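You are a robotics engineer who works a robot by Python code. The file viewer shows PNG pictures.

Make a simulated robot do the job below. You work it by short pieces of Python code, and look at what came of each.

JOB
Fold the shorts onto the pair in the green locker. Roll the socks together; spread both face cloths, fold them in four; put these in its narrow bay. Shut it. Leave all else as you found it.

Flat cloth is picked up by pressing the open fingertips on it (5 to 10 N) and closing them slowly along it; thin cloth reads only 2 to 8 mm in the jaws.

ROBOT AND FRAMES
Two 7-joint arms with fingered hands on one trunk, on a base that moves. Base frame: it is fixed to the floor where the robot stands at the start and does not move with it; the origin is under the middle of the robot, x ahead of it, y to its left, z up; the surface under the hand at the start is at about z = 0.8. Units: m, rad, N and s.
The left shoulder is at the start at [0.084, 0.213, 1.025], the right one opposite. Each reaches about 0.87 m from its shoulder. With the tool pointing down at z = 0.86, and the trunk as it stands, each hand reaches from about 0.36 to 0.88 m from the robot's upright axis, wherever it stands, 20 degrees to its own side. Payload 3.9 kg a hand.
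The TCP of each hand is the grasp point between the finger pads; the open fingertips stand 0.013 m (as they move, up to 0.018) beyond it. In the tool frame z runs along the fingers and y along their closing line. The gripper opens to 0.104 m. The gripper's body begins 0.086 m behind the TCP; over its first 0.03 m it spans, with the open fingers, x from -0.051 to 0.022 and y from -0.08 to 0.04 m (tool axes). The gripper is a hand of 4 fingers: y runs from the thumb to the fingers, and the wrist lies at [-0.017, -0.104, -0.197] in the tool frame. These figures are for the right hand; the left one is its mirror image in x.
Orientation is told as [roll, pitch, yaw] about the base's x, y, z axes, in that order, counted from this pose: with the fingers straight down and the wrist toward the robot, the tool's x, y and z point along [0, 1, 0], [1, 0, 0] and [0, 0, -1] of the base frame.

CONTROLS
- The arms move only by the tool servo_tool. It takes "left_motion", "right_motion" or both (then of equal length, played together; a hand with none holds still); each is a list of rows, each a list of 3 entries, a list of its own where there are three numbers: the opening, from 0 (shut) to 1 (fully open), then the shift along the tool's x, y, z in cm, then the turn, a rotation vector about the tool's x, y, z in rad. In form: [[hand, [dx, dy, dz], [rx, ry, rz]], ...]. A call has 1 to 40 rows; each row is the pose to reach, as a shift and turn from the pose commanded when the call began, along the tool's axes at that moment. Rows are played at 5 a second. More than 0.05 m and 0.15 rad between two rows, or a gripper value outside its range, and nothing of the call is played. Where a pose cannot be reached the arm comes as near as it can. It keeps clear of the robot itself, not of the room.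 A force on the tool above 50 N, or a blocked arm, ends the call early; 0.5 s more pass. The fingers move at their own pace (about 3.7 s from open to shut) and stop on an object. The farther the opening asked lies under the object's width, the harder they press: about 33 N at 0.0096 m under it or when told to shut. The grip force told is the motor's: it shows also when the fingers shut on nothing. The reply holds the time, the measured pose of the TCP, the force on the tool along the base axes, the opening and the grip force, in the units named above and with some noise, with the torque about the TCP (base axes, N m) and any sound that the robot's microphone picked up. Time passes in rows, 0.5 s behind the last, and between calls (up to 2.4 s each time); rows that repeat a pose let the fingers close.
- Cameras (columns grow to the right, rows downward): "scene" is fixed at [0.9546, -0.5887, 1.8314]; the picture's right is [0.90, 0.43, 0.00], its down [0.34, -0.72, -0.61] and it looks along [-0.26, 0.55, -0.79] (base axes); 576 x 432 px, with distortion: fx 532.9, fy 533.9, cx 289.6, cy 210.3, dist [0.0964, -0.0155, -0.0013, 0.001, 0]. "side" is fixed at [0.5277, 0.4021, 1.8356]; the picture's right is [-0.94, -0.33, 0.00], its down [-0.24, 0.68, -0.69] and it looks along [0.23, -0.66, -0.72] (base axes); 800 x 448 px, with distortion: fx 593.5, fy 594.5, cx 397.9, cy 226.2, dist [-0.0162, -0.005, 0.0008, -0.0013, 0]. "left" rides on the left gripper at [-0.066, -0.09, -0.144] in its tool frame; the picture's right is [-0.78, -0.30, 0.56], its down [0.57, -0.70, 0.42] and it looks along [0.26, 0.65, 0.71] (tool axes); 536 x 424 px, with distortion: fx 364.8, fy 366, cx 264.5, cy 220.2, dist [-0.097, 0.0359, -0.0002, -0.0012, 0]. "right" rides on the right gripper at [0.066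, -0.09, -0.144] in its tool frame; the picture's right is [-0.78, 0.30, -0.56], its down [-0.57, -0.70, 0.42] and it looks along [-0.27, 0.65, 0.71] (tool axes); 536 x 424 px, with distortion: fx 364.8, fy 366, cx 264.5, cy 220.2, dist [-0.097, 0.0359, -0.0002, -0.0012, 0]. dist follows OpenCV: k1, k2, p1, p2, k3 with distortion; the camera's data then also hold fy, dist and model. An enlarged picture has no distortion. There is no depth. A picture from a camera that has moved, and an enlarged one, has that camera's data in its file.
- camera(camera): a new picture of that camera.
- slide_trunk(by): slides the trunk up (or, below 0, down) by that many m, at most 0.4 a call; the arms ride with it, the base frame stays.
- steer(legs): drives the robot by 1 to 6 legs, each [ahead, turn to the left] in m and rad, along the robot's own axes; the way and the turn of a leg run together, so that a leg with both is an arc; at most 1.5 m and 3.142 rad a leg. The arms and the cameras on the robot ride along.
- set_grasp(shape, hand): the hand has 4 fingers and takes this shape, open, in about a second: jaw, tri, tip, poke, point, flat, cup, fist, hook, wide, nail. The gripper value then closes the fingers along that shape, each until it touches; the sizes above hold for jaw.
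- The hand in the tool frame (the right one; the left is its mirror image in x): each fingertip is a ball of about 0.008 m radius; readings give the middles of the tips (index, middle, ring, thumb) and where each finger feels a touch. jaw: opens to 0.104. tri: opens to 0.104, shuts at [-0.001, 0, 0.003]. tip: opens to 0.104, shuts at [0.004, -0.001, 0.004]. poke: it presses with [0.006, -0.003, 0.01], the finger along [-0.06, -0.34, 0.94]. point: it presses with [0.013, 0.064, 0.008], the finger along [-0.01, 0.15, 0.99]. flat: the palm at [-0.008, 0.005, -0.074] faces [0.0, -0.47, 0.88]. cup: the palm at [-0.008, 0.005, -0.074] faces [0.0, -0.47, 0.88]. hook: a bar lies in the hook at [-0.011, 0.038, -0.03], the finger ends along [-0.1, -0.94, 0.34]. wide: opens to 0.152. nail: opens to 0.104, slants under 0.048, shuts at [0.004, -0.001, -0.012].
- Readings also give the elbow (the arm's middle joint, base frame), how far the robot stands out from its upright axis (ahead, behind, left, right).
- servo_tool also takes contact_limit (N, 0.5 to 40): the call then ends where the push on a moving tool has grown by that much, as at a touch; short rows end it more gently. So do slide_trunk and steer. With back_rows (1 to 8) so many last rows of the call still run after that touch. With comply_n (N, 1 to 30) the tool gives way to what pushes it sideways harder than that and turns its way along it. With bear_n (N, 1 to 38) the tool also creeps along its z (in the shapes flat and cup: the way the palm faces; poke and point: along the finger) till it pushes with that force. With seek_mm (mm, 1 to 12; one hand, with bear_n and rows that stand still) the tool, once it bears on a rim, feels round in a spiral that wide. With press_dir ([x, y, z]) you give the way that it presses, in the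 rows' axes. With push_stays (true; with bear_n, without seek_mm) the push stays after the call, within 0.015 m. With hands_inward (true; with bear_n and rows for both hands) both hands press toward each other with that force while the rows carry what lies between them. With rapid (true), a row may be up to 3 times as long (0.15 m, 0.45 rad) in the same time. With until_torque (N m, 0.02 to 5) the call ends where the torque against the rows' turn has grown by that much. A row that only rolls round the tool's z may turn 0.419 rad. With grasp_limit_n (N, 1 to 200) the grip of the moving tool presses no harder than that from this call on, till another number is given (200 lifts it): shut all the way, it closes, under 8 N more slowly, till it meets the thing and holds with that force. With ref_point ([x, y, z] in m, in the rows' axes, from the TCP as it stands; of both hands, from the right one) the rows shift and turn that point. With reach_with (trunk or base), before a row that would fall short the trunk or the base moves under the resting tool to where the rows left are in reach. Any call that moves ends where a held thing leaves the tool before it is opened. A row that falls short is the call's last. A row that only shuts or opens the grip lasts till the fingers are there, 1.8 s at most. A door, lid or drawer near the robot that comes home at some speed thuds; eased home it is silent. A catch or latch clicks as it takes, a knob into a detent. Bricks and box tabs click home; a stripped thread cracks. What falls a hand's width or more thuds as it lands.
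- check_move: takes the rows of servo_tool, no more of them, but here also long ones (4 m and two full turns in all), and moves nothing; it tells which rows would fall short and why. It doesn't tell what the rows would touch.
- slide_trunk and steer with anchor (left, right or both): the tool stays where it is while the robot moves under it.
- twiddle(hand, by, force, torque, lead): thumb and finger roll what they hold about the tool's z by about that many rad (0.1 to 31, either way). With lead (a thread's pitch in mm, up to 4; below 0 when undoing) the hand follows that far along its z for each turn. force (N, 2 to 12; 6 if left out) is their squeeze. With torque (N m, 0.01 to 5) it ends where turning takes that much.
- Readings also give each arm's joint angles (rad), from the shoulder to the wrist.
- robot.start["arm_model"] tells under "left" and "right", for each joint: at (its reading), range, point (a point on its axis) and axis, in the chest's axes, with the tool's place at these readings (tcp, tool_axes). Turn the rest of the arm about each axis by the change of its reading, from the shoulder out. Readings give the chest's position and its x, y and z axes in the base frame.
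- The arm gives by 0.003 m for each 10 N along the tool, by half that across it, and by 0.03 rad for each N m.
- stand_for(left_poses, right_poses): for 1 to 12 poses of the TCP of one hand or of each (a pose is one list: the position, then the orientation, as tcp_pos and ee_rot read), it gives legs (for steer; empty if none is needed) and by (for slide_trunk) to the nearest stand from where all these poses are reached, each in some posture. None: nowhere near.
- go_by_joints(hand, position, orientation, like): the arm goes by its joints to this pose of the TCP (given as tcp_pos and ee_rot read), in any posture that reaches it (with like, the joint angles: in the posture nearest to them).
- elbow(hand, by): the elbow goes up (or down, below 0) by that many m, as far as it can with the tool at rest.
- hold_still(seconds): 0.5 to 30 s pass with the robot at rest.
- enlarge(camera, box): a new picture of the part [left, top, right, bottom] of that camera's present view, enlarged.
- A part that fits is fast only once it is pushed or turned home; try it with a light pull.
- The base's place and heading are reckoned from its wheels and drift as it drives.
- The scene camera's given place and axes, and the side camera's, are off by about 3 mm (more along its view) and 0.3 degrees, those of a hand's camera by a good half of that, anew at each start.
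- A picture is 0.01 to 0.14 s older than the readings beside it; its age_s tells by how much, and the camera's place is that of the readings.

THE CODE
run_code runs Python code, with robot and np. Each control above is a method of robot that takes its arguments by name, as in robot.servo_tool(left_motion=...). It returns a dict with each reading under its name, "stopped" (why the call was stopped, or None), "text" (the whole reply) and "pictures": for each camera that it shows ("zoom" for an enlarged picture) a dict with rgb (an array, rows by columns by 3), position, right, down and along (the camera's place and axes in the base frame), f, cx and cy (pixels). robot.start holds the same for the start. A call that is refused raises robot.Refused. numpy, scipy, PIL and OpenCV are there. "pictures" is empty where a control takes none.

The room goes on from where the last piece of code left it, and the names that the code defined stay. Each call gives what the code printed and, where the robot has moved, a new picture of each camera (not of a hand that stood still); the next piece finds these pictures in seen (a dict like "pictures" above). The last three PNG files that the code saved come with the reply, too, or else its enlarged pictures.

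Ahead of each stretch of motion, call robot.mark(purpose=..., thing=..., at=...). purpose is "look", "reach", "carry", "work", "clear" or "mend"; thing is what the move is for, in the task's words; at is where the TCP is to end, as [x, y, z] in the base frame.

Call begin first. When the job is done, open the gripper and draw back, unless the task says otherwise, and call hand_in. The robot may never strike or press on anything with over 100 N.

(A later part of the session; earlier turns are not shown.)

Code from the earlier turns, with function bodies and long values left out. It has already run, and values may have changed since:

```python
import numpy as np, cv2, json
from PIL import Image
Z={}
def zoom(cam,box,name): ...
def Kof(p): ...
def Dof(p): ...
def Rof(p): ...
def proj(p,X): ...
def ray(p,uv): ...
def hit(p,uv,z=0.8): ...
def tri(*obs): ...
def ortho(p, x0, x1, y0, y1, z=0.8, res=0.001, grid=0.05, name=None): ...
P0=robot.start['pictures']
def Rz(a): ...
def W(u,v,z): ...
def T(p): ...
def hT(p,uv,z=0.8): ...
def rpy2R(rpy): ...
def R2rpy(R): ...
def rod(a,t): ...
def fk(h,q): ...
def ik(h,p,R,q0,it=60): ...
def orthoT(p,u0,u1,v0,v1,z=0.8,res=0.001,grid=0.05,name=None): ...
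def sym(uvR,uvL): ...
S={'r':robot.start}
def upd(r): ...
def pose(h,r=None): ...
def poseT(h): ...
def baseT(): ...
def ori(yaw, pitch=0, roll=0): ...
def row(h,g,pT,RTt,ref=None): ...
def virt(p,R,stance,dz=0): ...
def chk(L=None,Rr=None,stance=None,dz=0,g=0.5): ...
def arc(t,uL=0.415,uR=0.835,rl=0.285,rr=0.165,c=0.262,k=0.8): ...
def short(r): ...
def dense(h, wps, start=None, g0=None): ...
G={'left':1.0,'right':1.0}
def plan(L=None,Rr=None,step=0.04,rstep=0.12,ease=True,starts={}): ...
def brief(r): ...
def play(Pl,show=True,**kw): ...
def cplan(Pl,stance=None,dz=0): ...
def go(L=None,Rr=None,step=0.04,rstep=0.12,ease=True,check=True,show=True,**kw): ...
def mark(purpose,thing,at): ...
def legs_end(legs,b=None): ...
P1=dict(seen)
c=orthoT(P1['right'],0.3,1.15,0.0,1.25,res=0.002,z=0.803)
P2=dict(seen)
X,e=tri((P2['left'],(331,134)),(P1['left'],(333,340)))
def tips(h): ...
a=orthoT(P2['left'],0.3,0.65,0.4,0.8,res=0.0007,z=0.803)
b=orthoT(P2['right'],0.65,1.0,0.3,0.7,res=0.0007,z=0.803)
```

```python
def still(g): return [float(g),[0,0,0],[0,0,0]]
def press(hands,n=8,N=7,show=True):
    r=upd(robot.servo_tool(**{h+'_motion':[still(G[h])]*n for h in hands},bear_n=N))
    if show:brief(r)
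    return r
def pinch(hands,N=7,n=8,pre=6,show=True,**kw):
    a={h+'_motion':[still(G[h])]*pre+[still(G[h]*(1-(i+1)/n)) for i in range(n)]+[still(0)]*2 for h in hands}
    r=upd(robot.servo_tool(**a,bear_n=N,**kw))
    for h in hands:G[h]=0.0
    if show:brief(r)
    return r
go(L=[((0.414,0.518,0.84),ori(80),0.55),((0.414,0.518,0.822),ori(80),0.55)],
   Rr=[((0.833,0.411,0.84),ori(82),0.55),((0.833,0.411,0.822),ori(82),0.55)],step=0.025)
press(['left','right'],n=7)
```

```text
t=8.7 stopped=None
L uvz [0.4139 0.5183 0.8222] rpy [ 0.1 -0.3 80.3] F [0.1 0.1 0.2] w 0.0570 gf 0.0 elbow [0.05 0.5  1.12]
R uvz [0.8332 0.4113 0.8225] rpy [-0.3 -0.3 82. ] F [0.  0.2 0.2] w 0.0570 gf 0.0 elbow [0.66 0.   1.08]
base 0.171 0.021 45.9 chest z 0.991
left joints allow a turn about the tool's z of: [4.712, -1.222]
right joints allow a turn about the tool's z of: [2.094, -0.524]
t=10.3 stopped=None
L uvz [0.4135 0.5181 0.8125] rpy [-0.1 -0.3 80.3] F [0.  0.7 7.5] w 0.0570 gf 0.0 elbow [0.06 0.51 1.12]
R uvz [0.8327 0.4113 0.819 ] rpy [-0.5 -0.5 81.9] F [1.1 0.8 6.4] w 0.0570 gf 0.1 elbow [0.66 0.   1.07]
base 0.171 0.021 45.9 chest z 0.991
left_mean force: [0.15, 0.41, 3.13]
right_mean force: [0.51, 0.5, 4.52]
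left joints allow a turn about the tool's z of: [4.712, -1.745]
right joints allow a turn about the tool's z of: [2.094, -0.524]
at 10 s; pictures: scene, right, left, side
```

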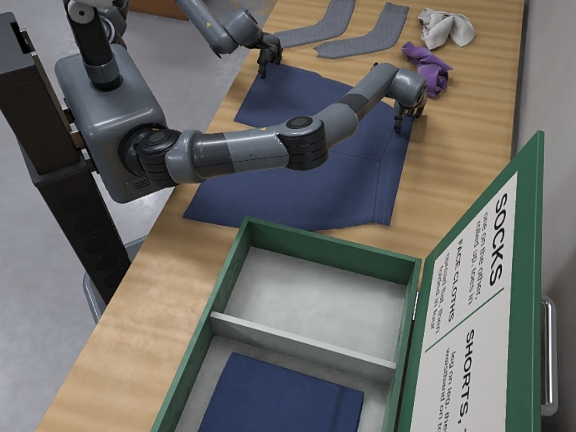

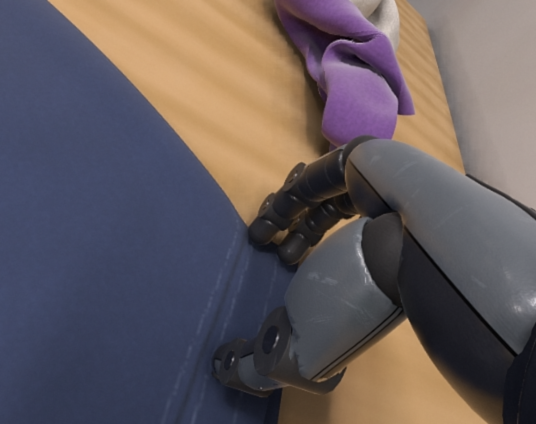

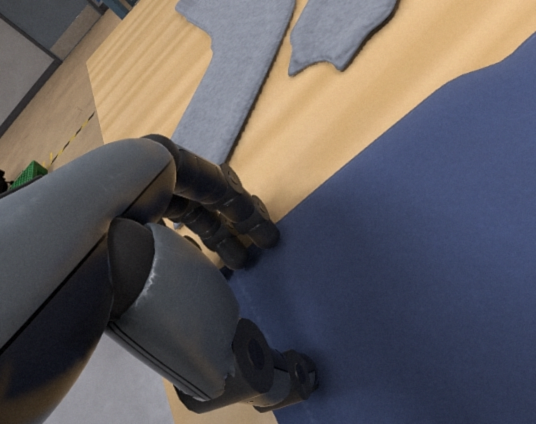

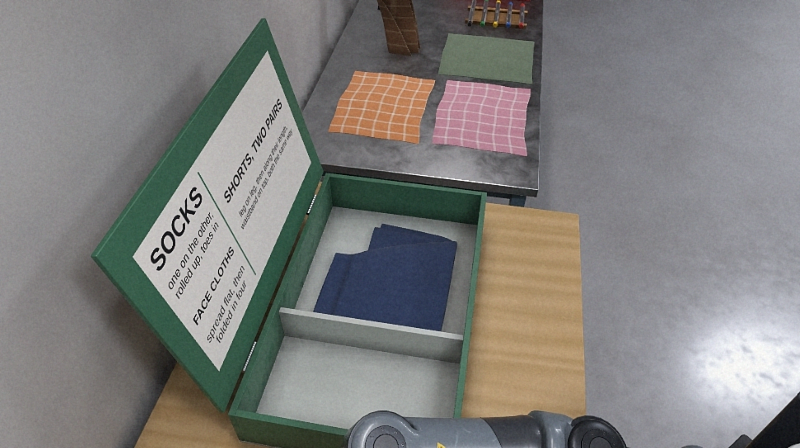

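```python
mark('work','shorts',(0.414,0.518,0.813))
pinch(['left','right'],pre=1,n=9)
pl,Rl=poseT('left');pr,Rr_=poseT('right')
mark('work','shorts',(0.414,0.49,0.89))
go(L=[(pl+[0,-0.003,0.025],ori(80),0),(pl+[0,-0.03,0.08],ori(80),0)],Rr=[(pr+[0,-0.003,0.02],ori(82),0),(pr+[0,-0.02,0.055],ori(82),0)],step=0.02)
```

```text
t=15.8 stopped=None
L uvz [0.4135 0.5177 0.8118] rpy [-0.2 -0.6 80.2] F [ 1.4 -0.4  7.4] w 0.0069 gf 32.9 elbow [0.06 0.51 1.12]
R uvz [0.8316 0.4115 0.8178] rpy [-0.4 -0.8 82. ] F [-1.4  0.2  7.7] w 0.0093 gf 33.1 elbow [0.67 0.   1.07]
base 0.171 0.021 45.9 chest z 0.991
left_mean force: [0.71, 0.77, 6.79]
right_mean force: [-0.46, 0.33, 6.72]
left joints allow a turn about the tool's z of: [4.712, -1.745]
right joints allow a turn about the tool's z of: [2.094, -0.524]
t=17.7 stopped=None
L uvz [0.4139 0.4886 0.8876] rpy [ 0.3  0.4 80.2] F [ 1.4  0.4 -0.6] w 0.0045 gf 33.3 elbow [0.05 0.49 1.15]
R uvz [0.8331 0.3915 0.8668] rpy [ 0.2  0.4 82. ] F [-0.8 -0.4 -0.2] w 0.0039 gf 32.7 elbow [ 0.66 -0.02  1.09]
base 0.171 0.021 45.9 chest z 0.990
left joints allow a turn about the tool's z of: [4.712, -1.745]
right joints allow a turn about the tool's z of: [2.269, -0.524]
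at 18 s; pictures: scene, right, left, side
```

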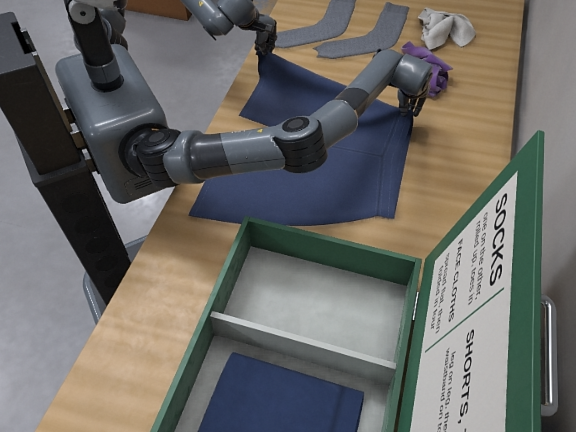

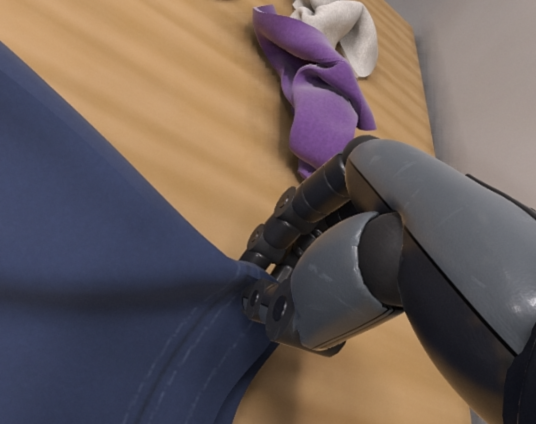

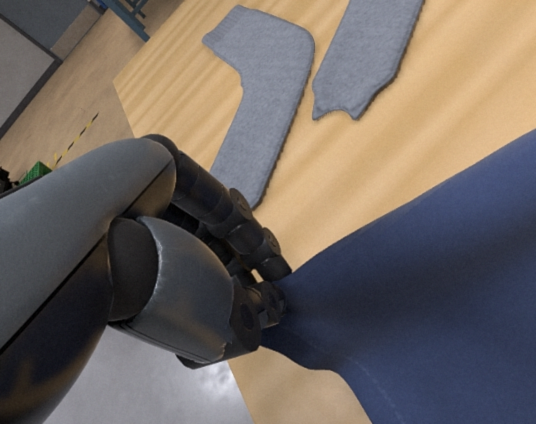

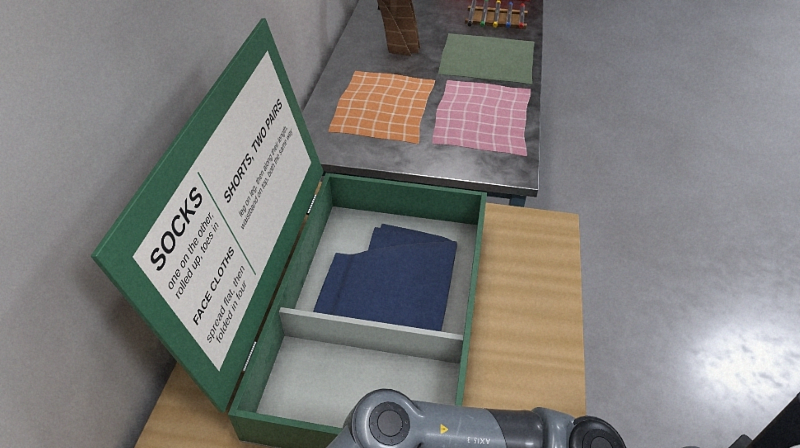

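```python
def hs(*ims):
    h=min(i.shape[0] for i in ims);return np.hstack([i[:h] for i in ims])
def vs(*ims):
    w=min(i.shape[1] for i in ims);return np.vstack([i[:,:w] for i in ims])
def save(im,n): Image.fromarray(im).save(n+'.png')
def full(cam):
    return robot.camera(camera=cam)['pictures'][cam]
p=zoom('scene',[170,20,450,240],'b')
orthoT(p,0.3,1.0,-0.15,0.7,res=0.001,z=0.803,name='a');
```

```text
at 18 s; pictures: b.png, a.png
```

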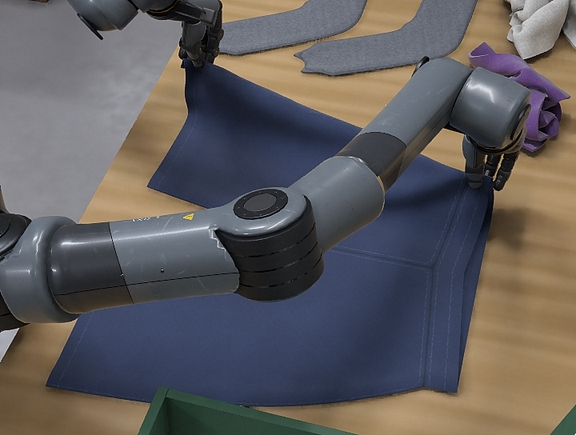

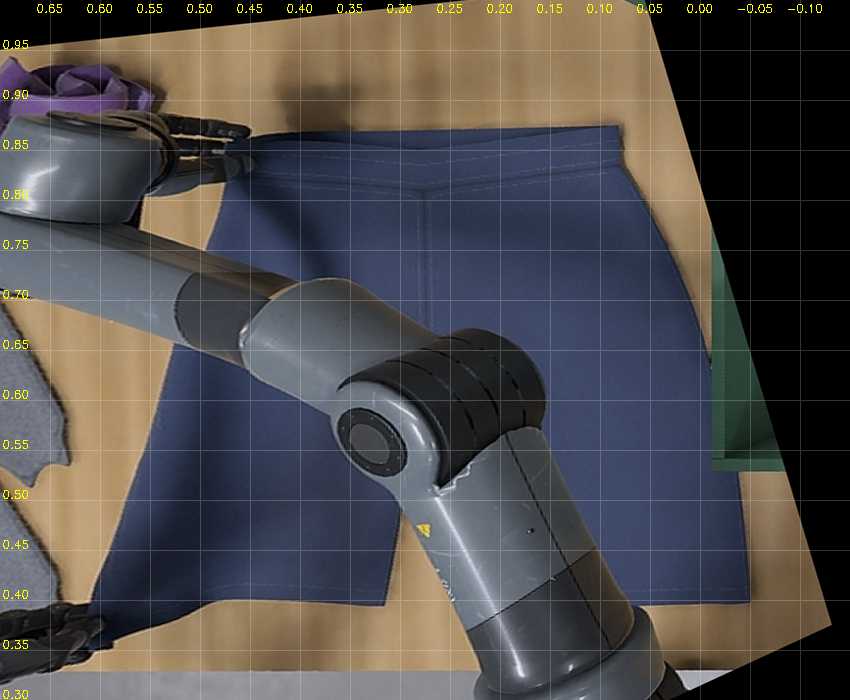

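```python
a=zoom('right',[170,180,390,400],'a');b=zoom('left',[160,190,380,410],'b')
print(S['r']['left_fingertips'],S['r']['right_fingertips'])
```

```text
[[-0.0092, 0.0123, 0.004], [0.0118, 0.0108, 0.0038], [0.0293, 0.0048, 0.0011], [-0.0001, -0.0011, 0.0002]] [[0.0079, 0.0124, 0.0041], [-0.0112, 0.0118, 0.0037], [-0.0301, 0.0059, 0.0006], [-0.0005, -0.0041, 0.0006]]
at 18 s; pictures: a.png, b.png
```

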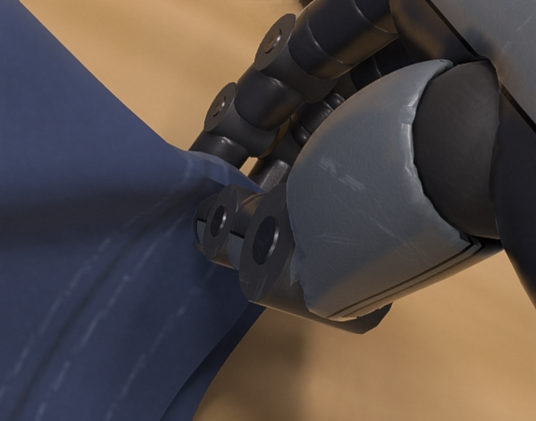

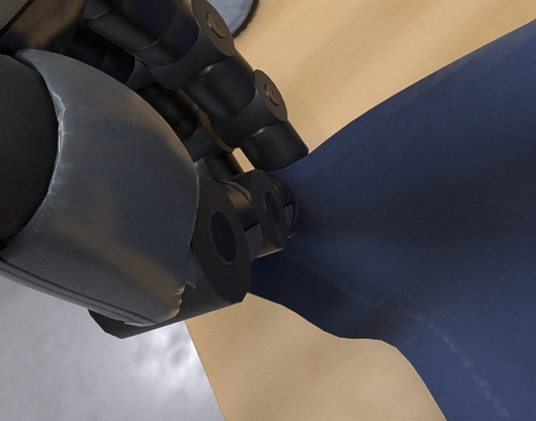

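```python
def arc2(t):
    a=np.pi*t
    return np.array([0.414+0.011*t,0.255+0.28*np.cos(a),0.818+0.225*np.sin(a)]),np.array([0.833+0.004*t,0.264+0.162*np.cos(a),0.82+0.135*np.sin(a)])
ts=[0.27,0.36,0.45,0.54,0.62,0.68]
Pl=plan([(arc2(t)[0],ori(80),0) for t in ts],[(arc2(t)[1],ori(80),0) for t in ts],step=0.03)
c=cplan(Pl);print(c)
if not c:
    mark('work','shorts',arc2(1)[0])
    play(Pl)
```

```text
L:row 14 (row 14: the arm would meet the robot's body; short by 0.01 m and 0.0 rad; another posture of the arm r
at 18 s; pictures: scene, side
```

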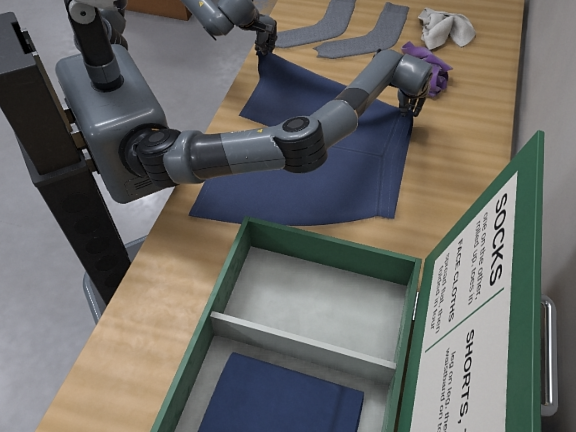

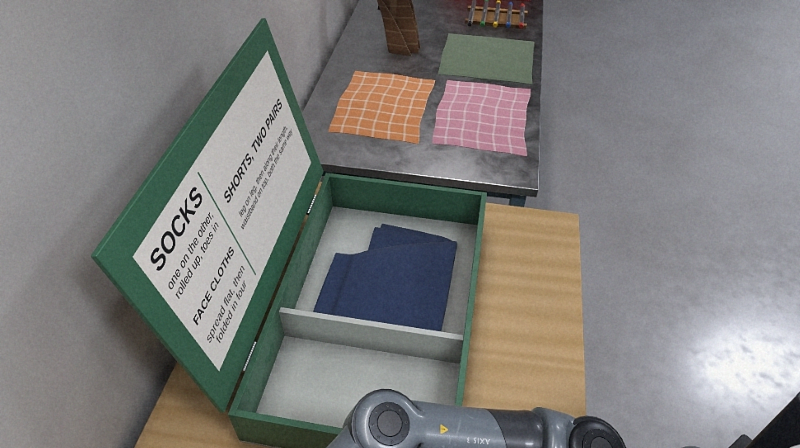

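```python
b=baseT()
for t1 in(0.58,):
  for legs in([[-0.14,0]],[[-0.17,-0.05]],[[-0.16,0.1]],[[-0.17,0.2]]):
    B=legs_end(legs)
    for (yl,pl_),(yr,pr_) in(((80,0),(65,-20)),((75,10),(70,-15))):
        ts=[t1,0.7,0.8,0.9,1]
        L=[(arc2(t)[0],ori(yl,pl_)) for t in ts];Rr=[(arc2(t)[1],ori(yr,pr_*min(1,(1.1-t)/0.3))) for t in ts]
        print(legs,np.round(B,3),yl,pl_,yr,pr_,short(chk(L,Rr,B)))
for yl,pl_ in((80,0),(80,12),(70,10),(90,10)):
    ts=[0.27,0.36,0.45,0.54,0.58,0.62,0.68,0.75]
    print(yl,pl_,short(chk([(arc2(t)[0],ori(yl,pl_)) for t in ts],[(arc2(t)[1],ori(70,-15)) for t in ts])))
```

```text
[[-0.14, 0]] [ 0.073 -0.079 45.888] 80 0 65 -20 L:row 4, 5 (row 4: the arm would meet the robot's body; short by 0.04 m and 0.0 rad; the last pose is in reach w
[[-0.14, 0]] [ 0.073 -0.079 45.888] 75 10 70 -15 L:row 5 (row 5: the arm would meet the other arm; short by 0.024 m and 0.0 rad; the last pose is in reach with t
[[-0.17, -0.05]] [ 0.049 -0.098 43.023] 80 0 65 -20 L:row 5 (row 5: the arm would meet the other arm; short by 0.047 m and 0.0 rad; the last pose is in reach with t
[[-0.17, -0.05]] [ 0.049 -0.098 43.023] 75 10 70 -15 
[[-0.16, 0.1]] [ 0.065 -0.099 51.618] 80 0 65 -20 L:row 4, 5 (row 4: the arm would meet the robot's body; short by 0.049 m and 0.0 rad; no clear posture reaches t
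[[-0.16, 0.1]] [ 0.065 -0.099 51.618] 75 10 70 -15 L:row 5 (row 5: the arm would meet the other arm; short by 0.035 m and 0.0 rad; the last pose is in reach with t
[[-0.17, 0.2]] [ 0.065 -0.112 57.347] 80 0 65 -20 L:row 4, 5 (row 4: the arm would meet the robot's body; short by 0.074 m and 0.0 rad; no clear posture reaches t
[[-0.17, 0.2]] [ 0.065 -0.112 57.347] 75 10 70 -15 L:row 5 (row 5: the arm would meet the other arm; short by 0.056 m and 0.0 rad; the last pose is in reach with t
80 0 L:row 6 (row 6: the arm would meet the robot's body; short by 0.022 m and 0.0 rad; another posture of the arm re
80 12 
70 10 
90 10
at 18 s; pictures: scene, side
```

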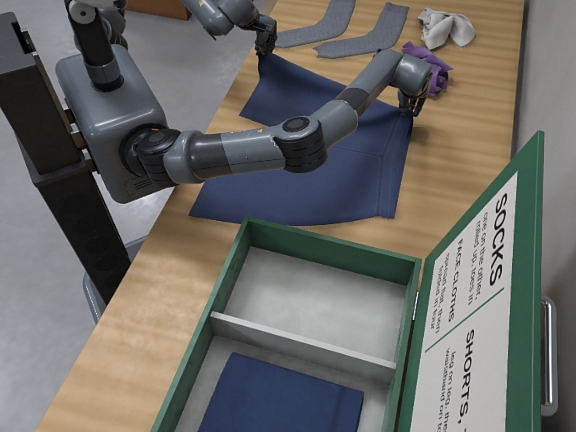

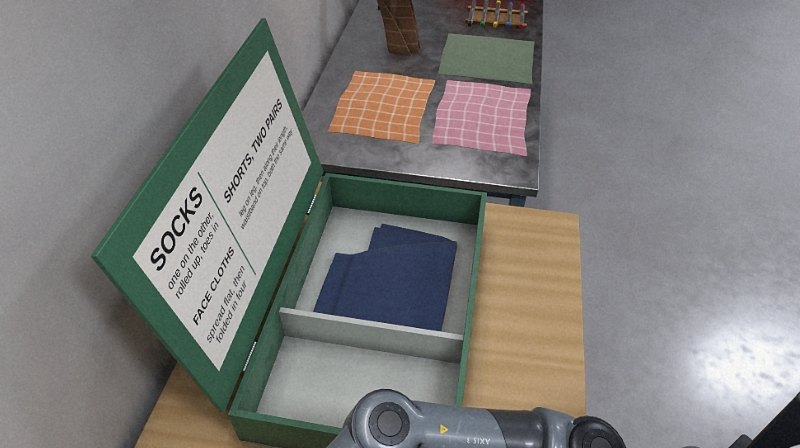

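```python
ts=[0.27,0.36,0.45,0.54,0.62,0.7]
f=lambda t:min(1,(t-0.15)/0.35)
mark('work','shorts',arc2(1)[0])
go([(arc2(t)[0],ori(80,10*f(t)),0) for t in ts],[(arc2(t)[1],ori(82-10*f(t),-15*f(t)),0) for t in ts],step=0.03)
for legs in([[-0.17,-0.05]],[[-0.19,-0.05]],[[-0.21,0]],[[-0.19,-0.15]]):
    B=legs_end(legs)
    for pe in(10,0):
        ts=[0.7,0.8,0.9,1]
        L=[(arc2(t)[0],ori(80,10+(pe-10)*(t-0.7)/0.3)) for t in ts];Rr=[(arc2(t)[1],ori(72,-15+5*(t-0.7)/0.3)) for t in ts]
        print(legs,np.round(B,3),pe,short(chk(L,Rr,B)))
```

```text
t=23.0 stopped=None
L uvz [0.4205 0.0897 1.0001] rpy [ 0.2 10.  80. ] F [ 1.5  0.4 -0.8] w 0.0045 gf 32.9 elbow [0.23 0.34 1.25]
R uvz [0.837  0.1686 0.9295] rpy [  0.3 -14.7  72.5] F [-1.4 -0.1 -0.6] w 0.0033 gf 32.6 elbow [ 0.59 -0.26  1.1 ]
base 0.171 0.021 45.9 chest z 0.991
left joints allow a turn about the tool's z of: [0.0, -0.698]
right joints allow a turn about the tool's z of: [2.967, -2.967]
[[-0.17, -0.05]] [ 0.049 -0.098 43.023] 10 
[[-0.17, -0.05]] [ 0.049 -0.098 43.023] 0 L:row 4 (row 4: the arm would meet the other arm; short by 0.034 m and 0.035 rad; another posture of the arm rea
[[-0.19, -0.05]] [ 0.035 -0.112 43.023] 10 
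[[-0.19, -0.05]] [ 0.035 -0.112 43.023] 0 
[[-0.21, 0]] [ 0.025 -0.13  45.888] 10 
[[-0.21, 0]] [ 0.025 -0.13  45.888] 0 
[[-0.19, -0.15]] [ 0.029 -0.105 37.294] 10 
[[-0.19, -0.15]] [ 0.029 -0.105 37.294] 0
at 23 s; pictures: scene, right, left, side
```

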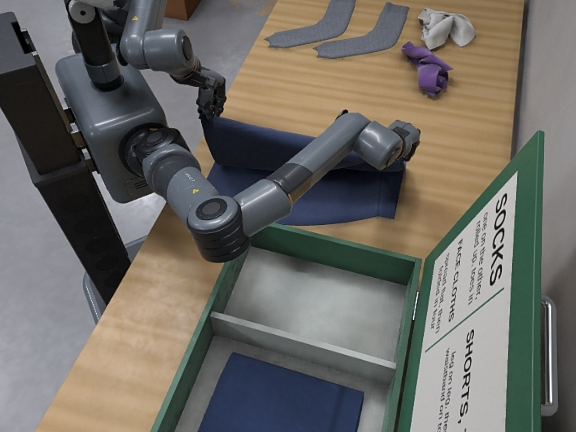

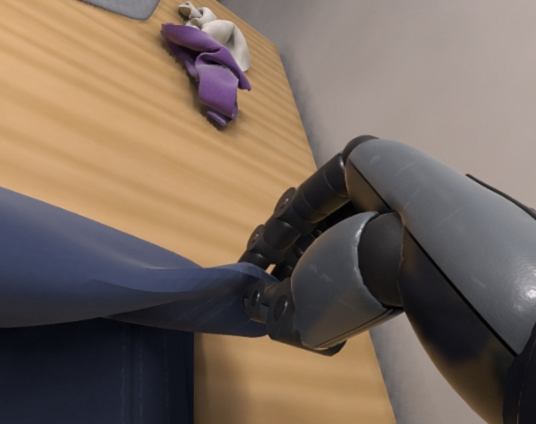

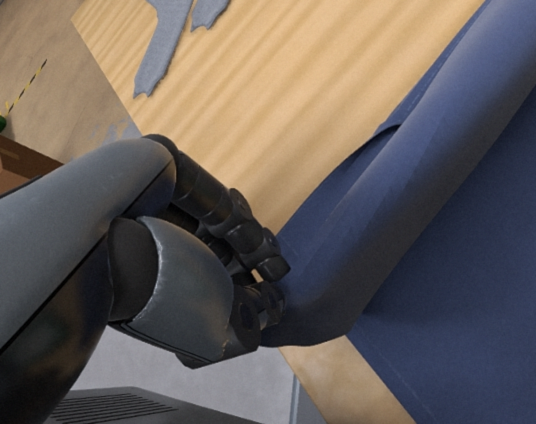

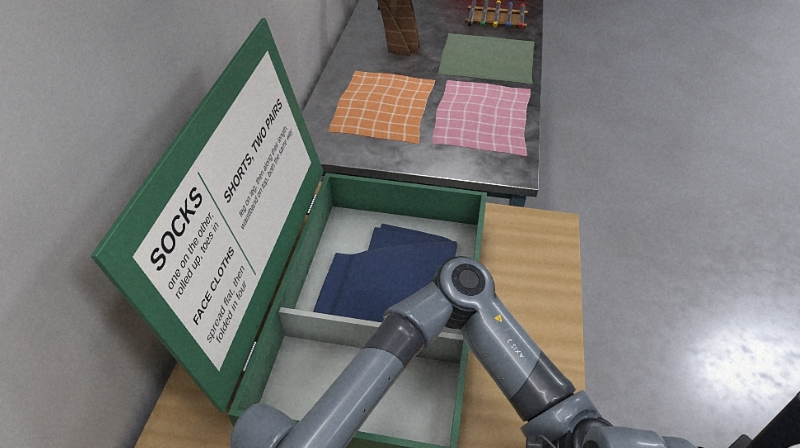

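```python
r=upd(robot.steer(legs=[[-0.19,-0.1]],anchor='both'));brief(r)
p=zoom('scene',[170,60,450,270],'b')
```

```text
t=28.5 stopped=None
L uvz [0.4199 0.0895 0.9995] rpy [-0.1  9.9 80. ] F [ 1.6  0.4 -1. ] w 0.0042 gf 33.3 elbow [0.13 0.26 1.2 ]
R uvz [0.8366 0.1692 0.9291] rpy [  0.1 -15.1  72.5] F [-1.5 -0.1 -0.5] w 0.0033 gf 32.7 elbow [ 0.52 -0.19  1.08]
base 0.031 -0.110 40.2 chest z 0.991
at 29 s; pictures: scene, side, b.png
```

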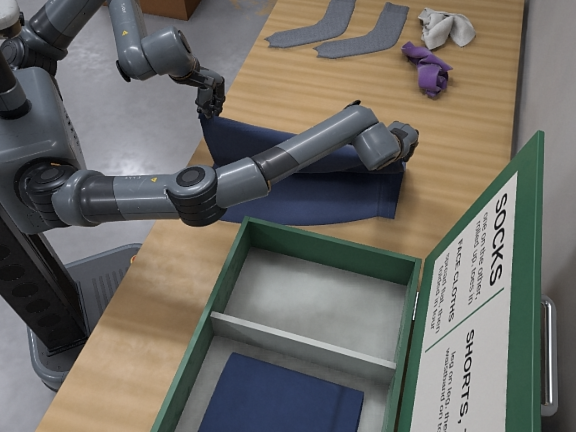

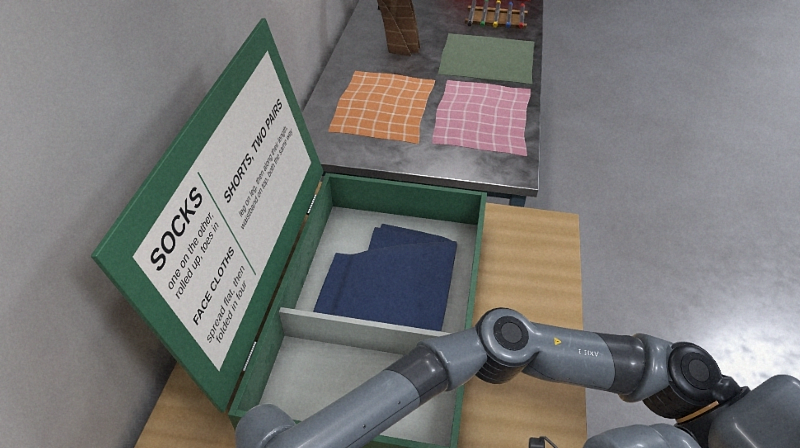

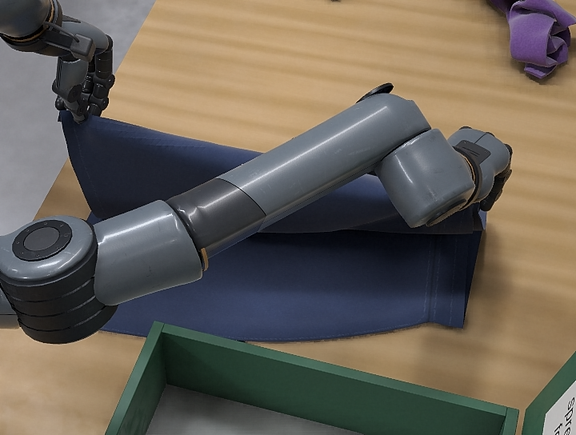

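```python
ts=[0.78,0.86,0.93,0.965]
for pe in(-15,-8,0):
    L=[(arc2(t)[0],ori(80,10+(pe-10)*(t-0.7)/0.265),0) for t in ts];Rr=[(arc2(t)[1],ori(72+8*(t-0.7)/0.265,-15+2*(t-0.7)/0.265),0) for t in ts]
    Pl=plan(L,Rr,step=0.025);c=cplan(Pl);print(pe,c)
    if not c: break
if not c:
    play(Pl)
    p=zoom('scene',[170,60,450,270],'b')
```

```text
-15 L:row 7, 8, 9, 10, 11 (row 7: the arm would meet the robot's body; short by 0.011 m and 0.017 rad; no clear post
-8 L:row 8, 9, 10, 11 (row 8: the arm would meet the robot's body; short by 0.008 m and 0.017 rad; the last pose is
0 
t=31.3 stopped=None
L uvz [ 0.4249 -0.0232  0.8423] rpy [-0.   0.3 79.9] F [ 1.1  0.  -0.2] w 0.0042 gf 33.6 elbow [0.21 0.16 1.15]
R uvz [0.8364 0.1028 0.8354] rpy [  0.1 -13.   79.9] F [ 0.1 -0.2  0.1] w 0.0033 gf 33.3 elbow [ 0.53 -0.23  1.04]
base 0.031 -0.110 40.2 chest z 0.990
left joints allow a turn about the tool's z of: [4.538, 0.0]
right joints allow a turn about the tool's z of: [0.524, -0.175]
at 31 s; pictures: scene, right, left, side, b.png
```

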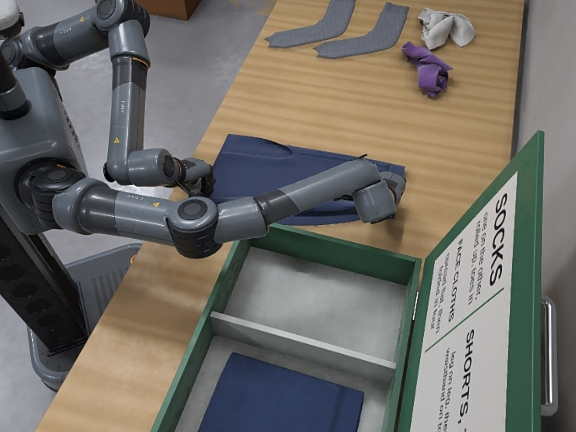

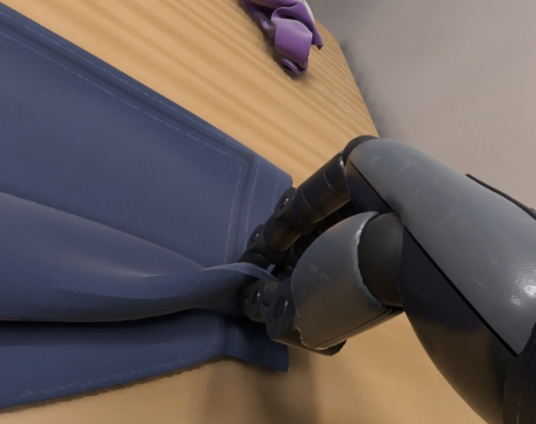

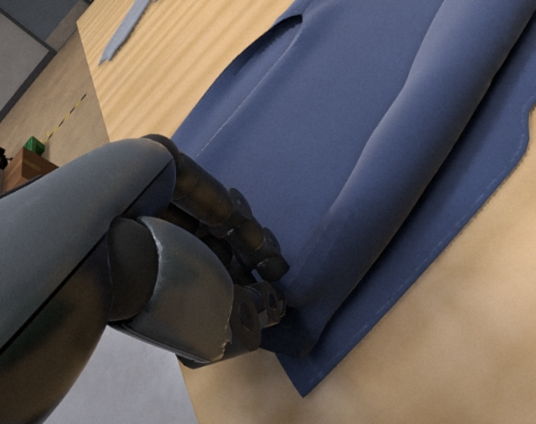

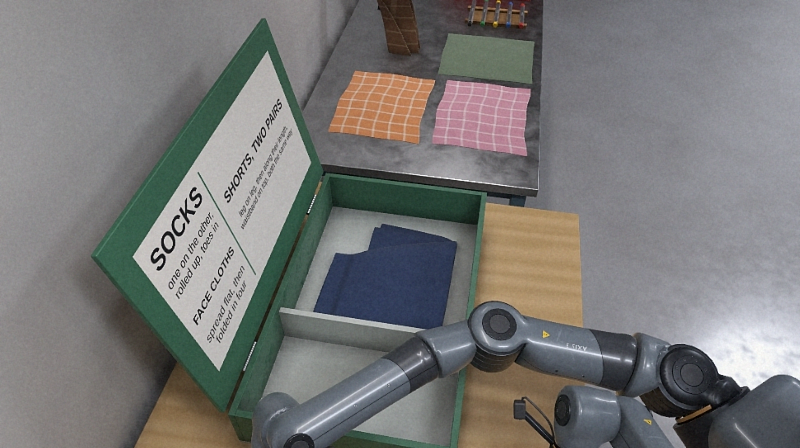

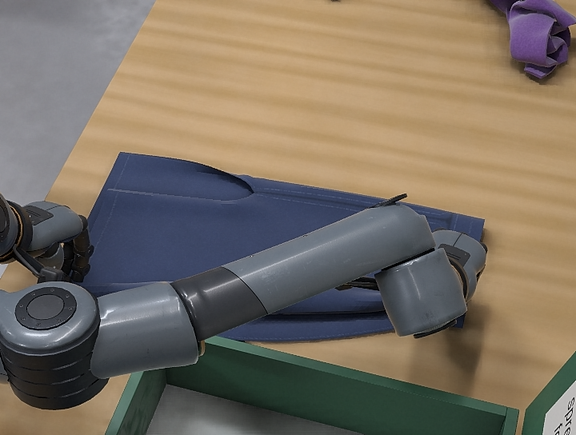

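```python
P3=dict(seen)
a=orthoT(Z['b'],0.3,0.95,-0.15,0.35,res=0.001,z=0.808)
b=orthoT(P3['left'],0.3,0.95,-0.15,0.35,res=0.001,z=0.808)
c=orthoT(P3['right'],0.3,0.95,-0.15,0.35,res=0.001,z=0.808)
save(hs(a,b,c),'a')
```

```text
at 31 s; pictures: a.png
```

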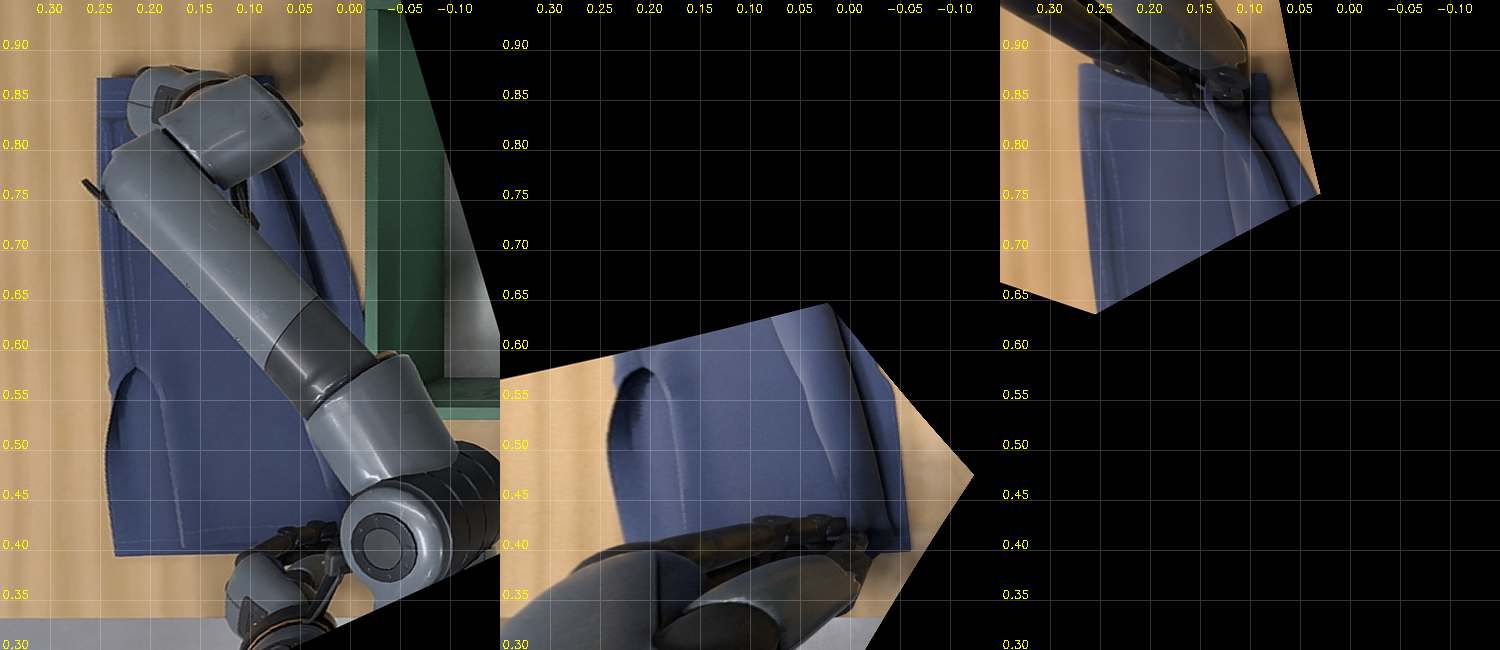

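```python
for pr,yr,vr in((-15,72,0.27),(-25,65,0.27),(-30,55,0.265),(-30,55,0.245)):
    L=[((0.424,0.005,0.9),ori(80,3),0),((0.422,0.09,0.975),ori(80,5),0),((0.42,0.19,1.01),ori(80,5),0),((0.42,0.265,1.005),ori(80,5),0)]
    Rr=[((0.836,0.12,0.87),ori(78,-15),0),((0.836,0.165,0.905),ori((78+yr)/2,(-15+pr)/2),0),((0.836,0.22,0.92),ori(yr,pr),0),((0.836,vr,0.918),ori(yr,pr),0)]
    Pl=plan(L,Rr,step=0.03);c=cplan(Pl);print(pr,yr,vr,c)
    if not c: break
if not c:
    mark('mend','shorts',(0.425,0.035,0.84))
    play(Pl)
    p=zoom('scene',[170,60,450,270],'b')
```

```text
-15 72 0.27 R:row 12, 13, 14, 15 (row 12: the arm is stretched; short by 0.007 m and 0.0 rad; no clear posture reaches the l
-25 65 0.27 
t=34.9 stopped=None
L uvz [0.4189 0.2642 1.0066] rpy [ 0.2  4.6 79.9] F [ 0.8  0.2 -0.7] w 0.0042 gf 32.3 elbow [0.06 0.31 1.2 ]
R uvz [0.8359 0.2702 0.9177] rpy [ -0.4 -25.1  65.2] F [-1.3 -0.4 -0.8] w 0.0033 gf 33.5 elbow [ 0.51 -0.13  1.06]
base 0.031 -0.110 40.2 chest z 0.991
left joints allow a turn about the tool's z of: [3.316, -1.222]
right joints allow a turn about the tool's z of: [0.0, -0.175]
at 35 s; pictures: scene, right, left, side, b.png
```

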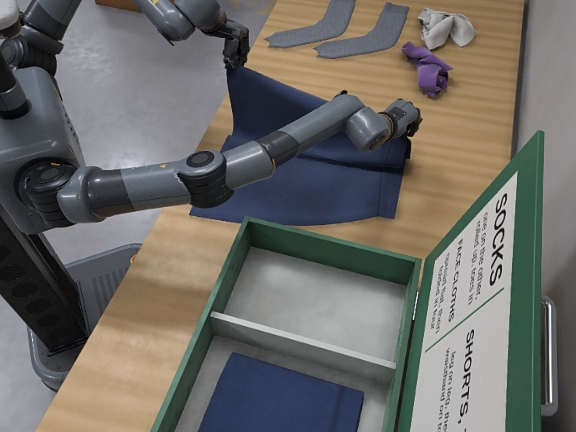

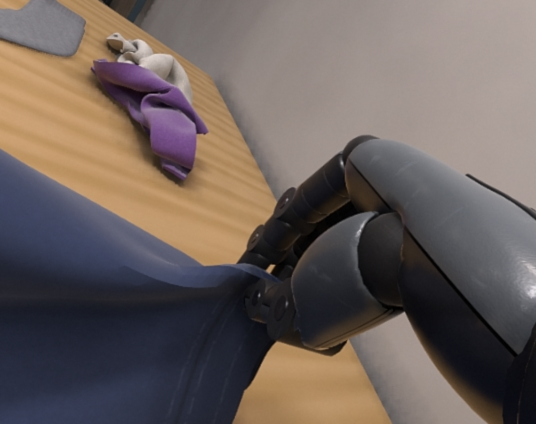

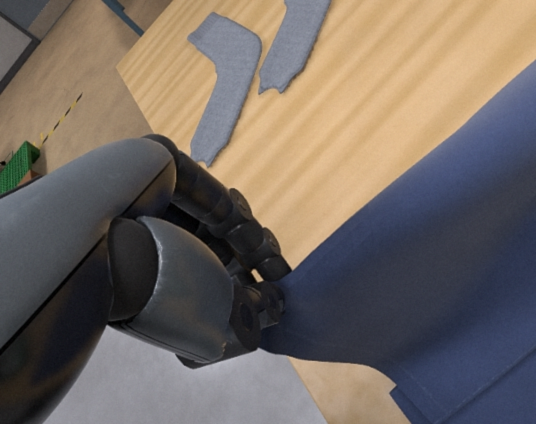

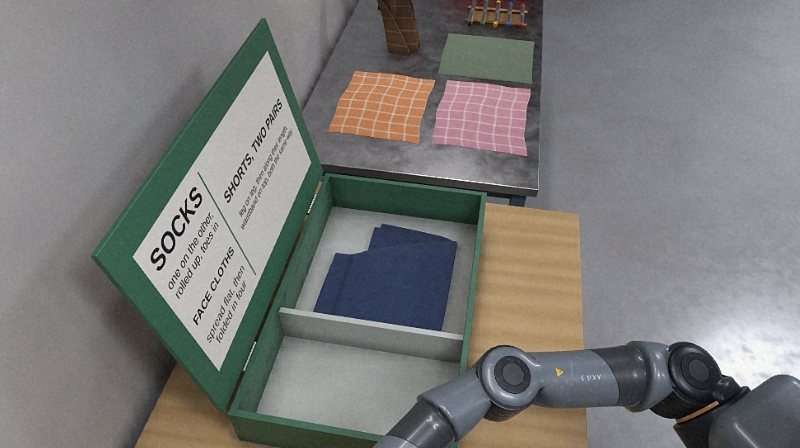

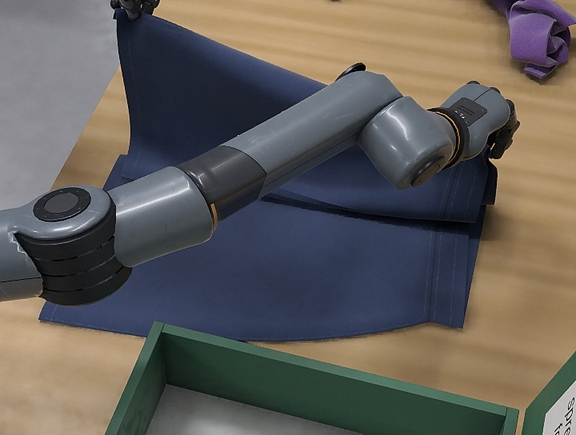

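```python
for pr,yr,vr in((-30,60,0.305),(-35,55,0.305),(-42,50,0.305),(-42,42,0.305),(-42,45,0.29)):
    L=[((0.42,0.26,1.05),ori(80,5),0),((0.42,0.30,1.04),ori(80,5),0),((0.42,0.32,1.015),ori(80,5),0)]
    Rr=[((0.836,0.262,0.962),ori((65+yr)/2,(-25+pr)/2),0),((0.836,vr-0.012,0.95),ori(yr,pr),0),((0.836,vr,0.93),ori(yr,pr),0)]
    Pl=plan(L,Rr,step=0.02);c=cplan(Pl);print(pr,yr,vr,c)
    if not c: break
```

```text
-30 60 0.305
at 36 s; pictures: scene, side
```

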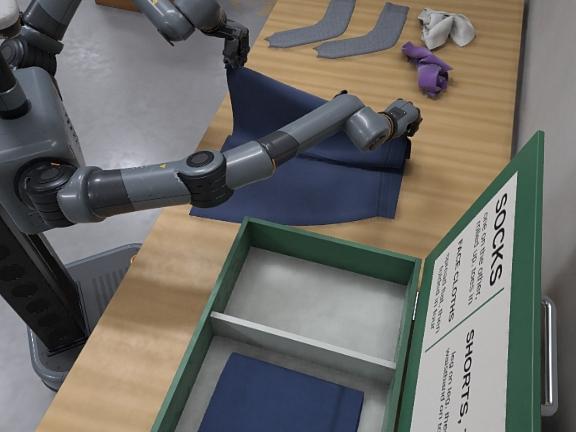

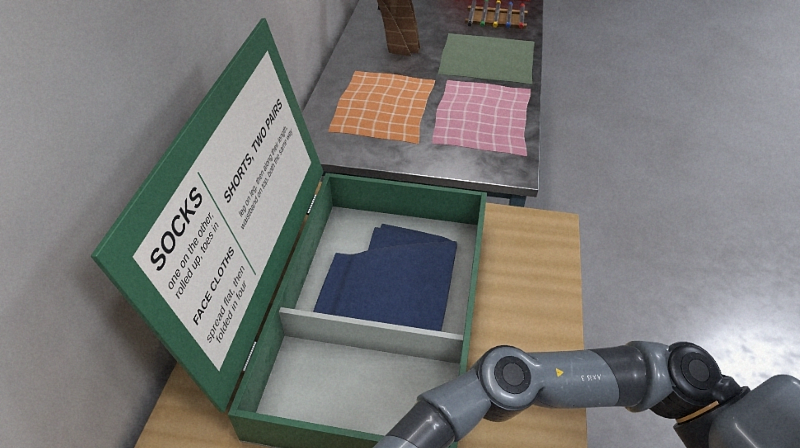

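```python
mark('mend','shorts',(0.42,0.32,1.015))
play(Pl)
p=zoom('scene',[170,40,450,250],'b')
```

```text
t=38.9 stopped=None
L uvz [0.4205 0.3197 1.0152] rpy [ 0.   5.1 80.4] F [ 1.  -0.1 -0.3] w 0.0042 gf 32.8 elbow [0.05 0.33 1.19]
R uvz [0.8367 0.304  0.9296] rpy [  0.3 -29.8  60.1] F [-1.4  0.  -1. ] w 0.0033 gf 32.8 elbow [ 0.5  -0.11  1.07]
base 0.031 -0.110 40.2 chest z 0.991
left joints allow a turn about the tool's z of: [3.142, -1.222]
right joints allow a turn about the tool's z of: [0.0, 0.0]
at 39 s; pictures: scene, right, left, side, b.png
```

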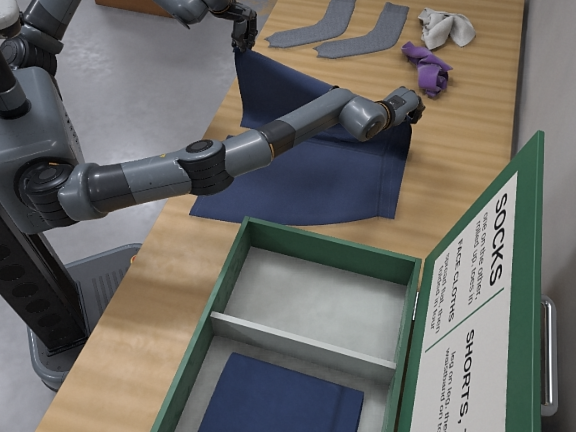

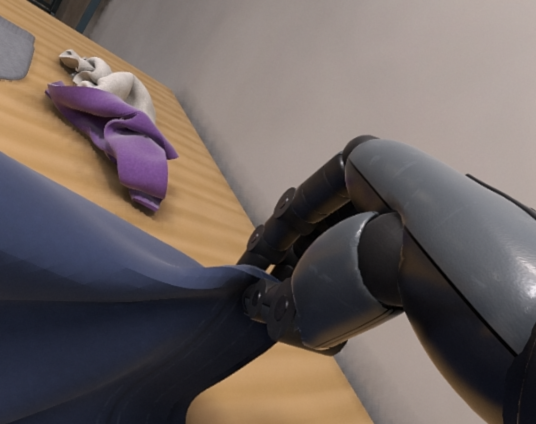

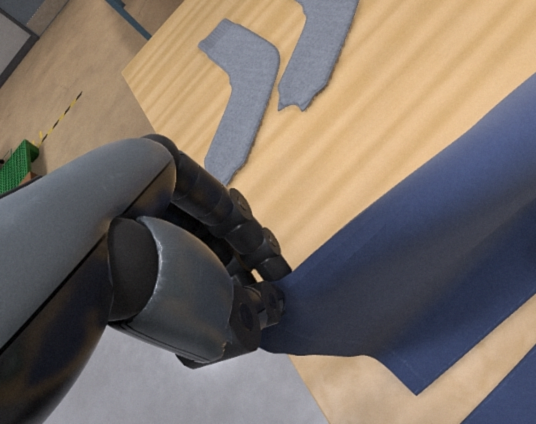

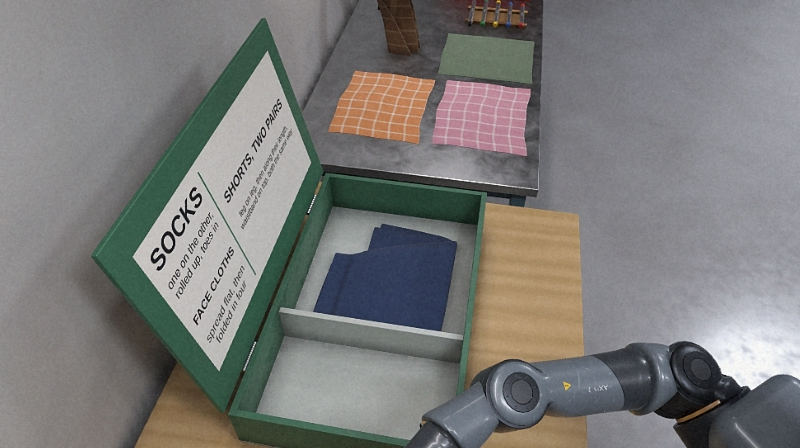

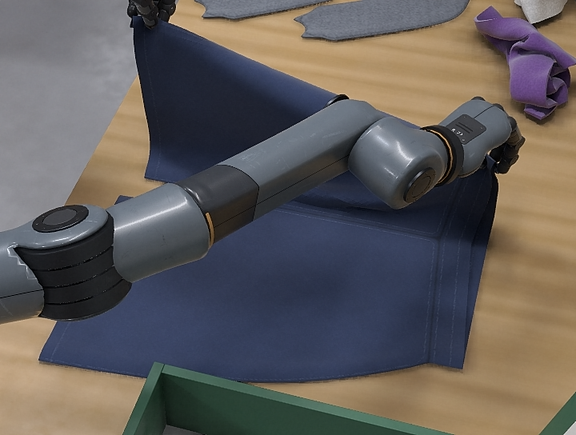

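```python
def arc3(t):
    a=np.pi*t
    return np.array([0.424,0.262+0.228*np.cos(a),0.822+0.19*np.sin(a)]),np.array([0.836,0.272+0.131*np.cos(a),0.824+0.105*np.sin(a)])
ts=[0.52,0.62,0.72,0.82,0.9,0.97]
for pe in(-12,-5,0):
    f=lambda t:(t-0.45)/0.52
    L=[(arc3(t)[0],ori(80,5+(pe-5)*f(t)**2),0) for t in ts];Rr=[(arc3(t)[1],ori(60+20*f(t),-30+15*f(t)),0) for t in ts]
    Pl=plan(L,Rr,step=0.028);c=cplan(Pl);print(pe,c)
    if not c: break
if not c:
    mark('work','shorts',arc3(0.97)[0])
    play(Pl)
    p=zoom('scene',[170,60,450,270],'b')
    a=orthoT(p,0.3,0.95,-0.15,0.35,res=0.001,z=0.808)
    b=orthoT(full('left'),0.3,0.95,-0.15,0.35,res=0.001,z=0.808)
    c=orthoT(full('right'),0.3,0.95,-0.15,0.35,res=0.001,z=0.808)
    save(hs(a,b,c),'a')
```

```text
-12 
t=44.6 stopped=None
L uvz [0.4225 0.0346 0.8406] rpy [ -0.3 -12.   79.8] F [0.6 0.2 0.3] w 0.0042 gf 33.2 elbow [0.21 0.16 1.17]
R uvz [0.8348 0.1424 0.8341] rpy [  0.  -15.1  79.8] F [-0.4  0.1  0.3] w 0.0033 gf 32.9 elbow [ 0.53 -0.2   1.03]
base 0.031 -0.110 40.2 chest z 0.991
left joints allow a turn about the tool's z of: [4.712, 0.0]
right joints allow a turn about the tool's z of: [0.349, -0.175]
at 45 s; pictures: scene, right, left, side, b.png, a.png
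```

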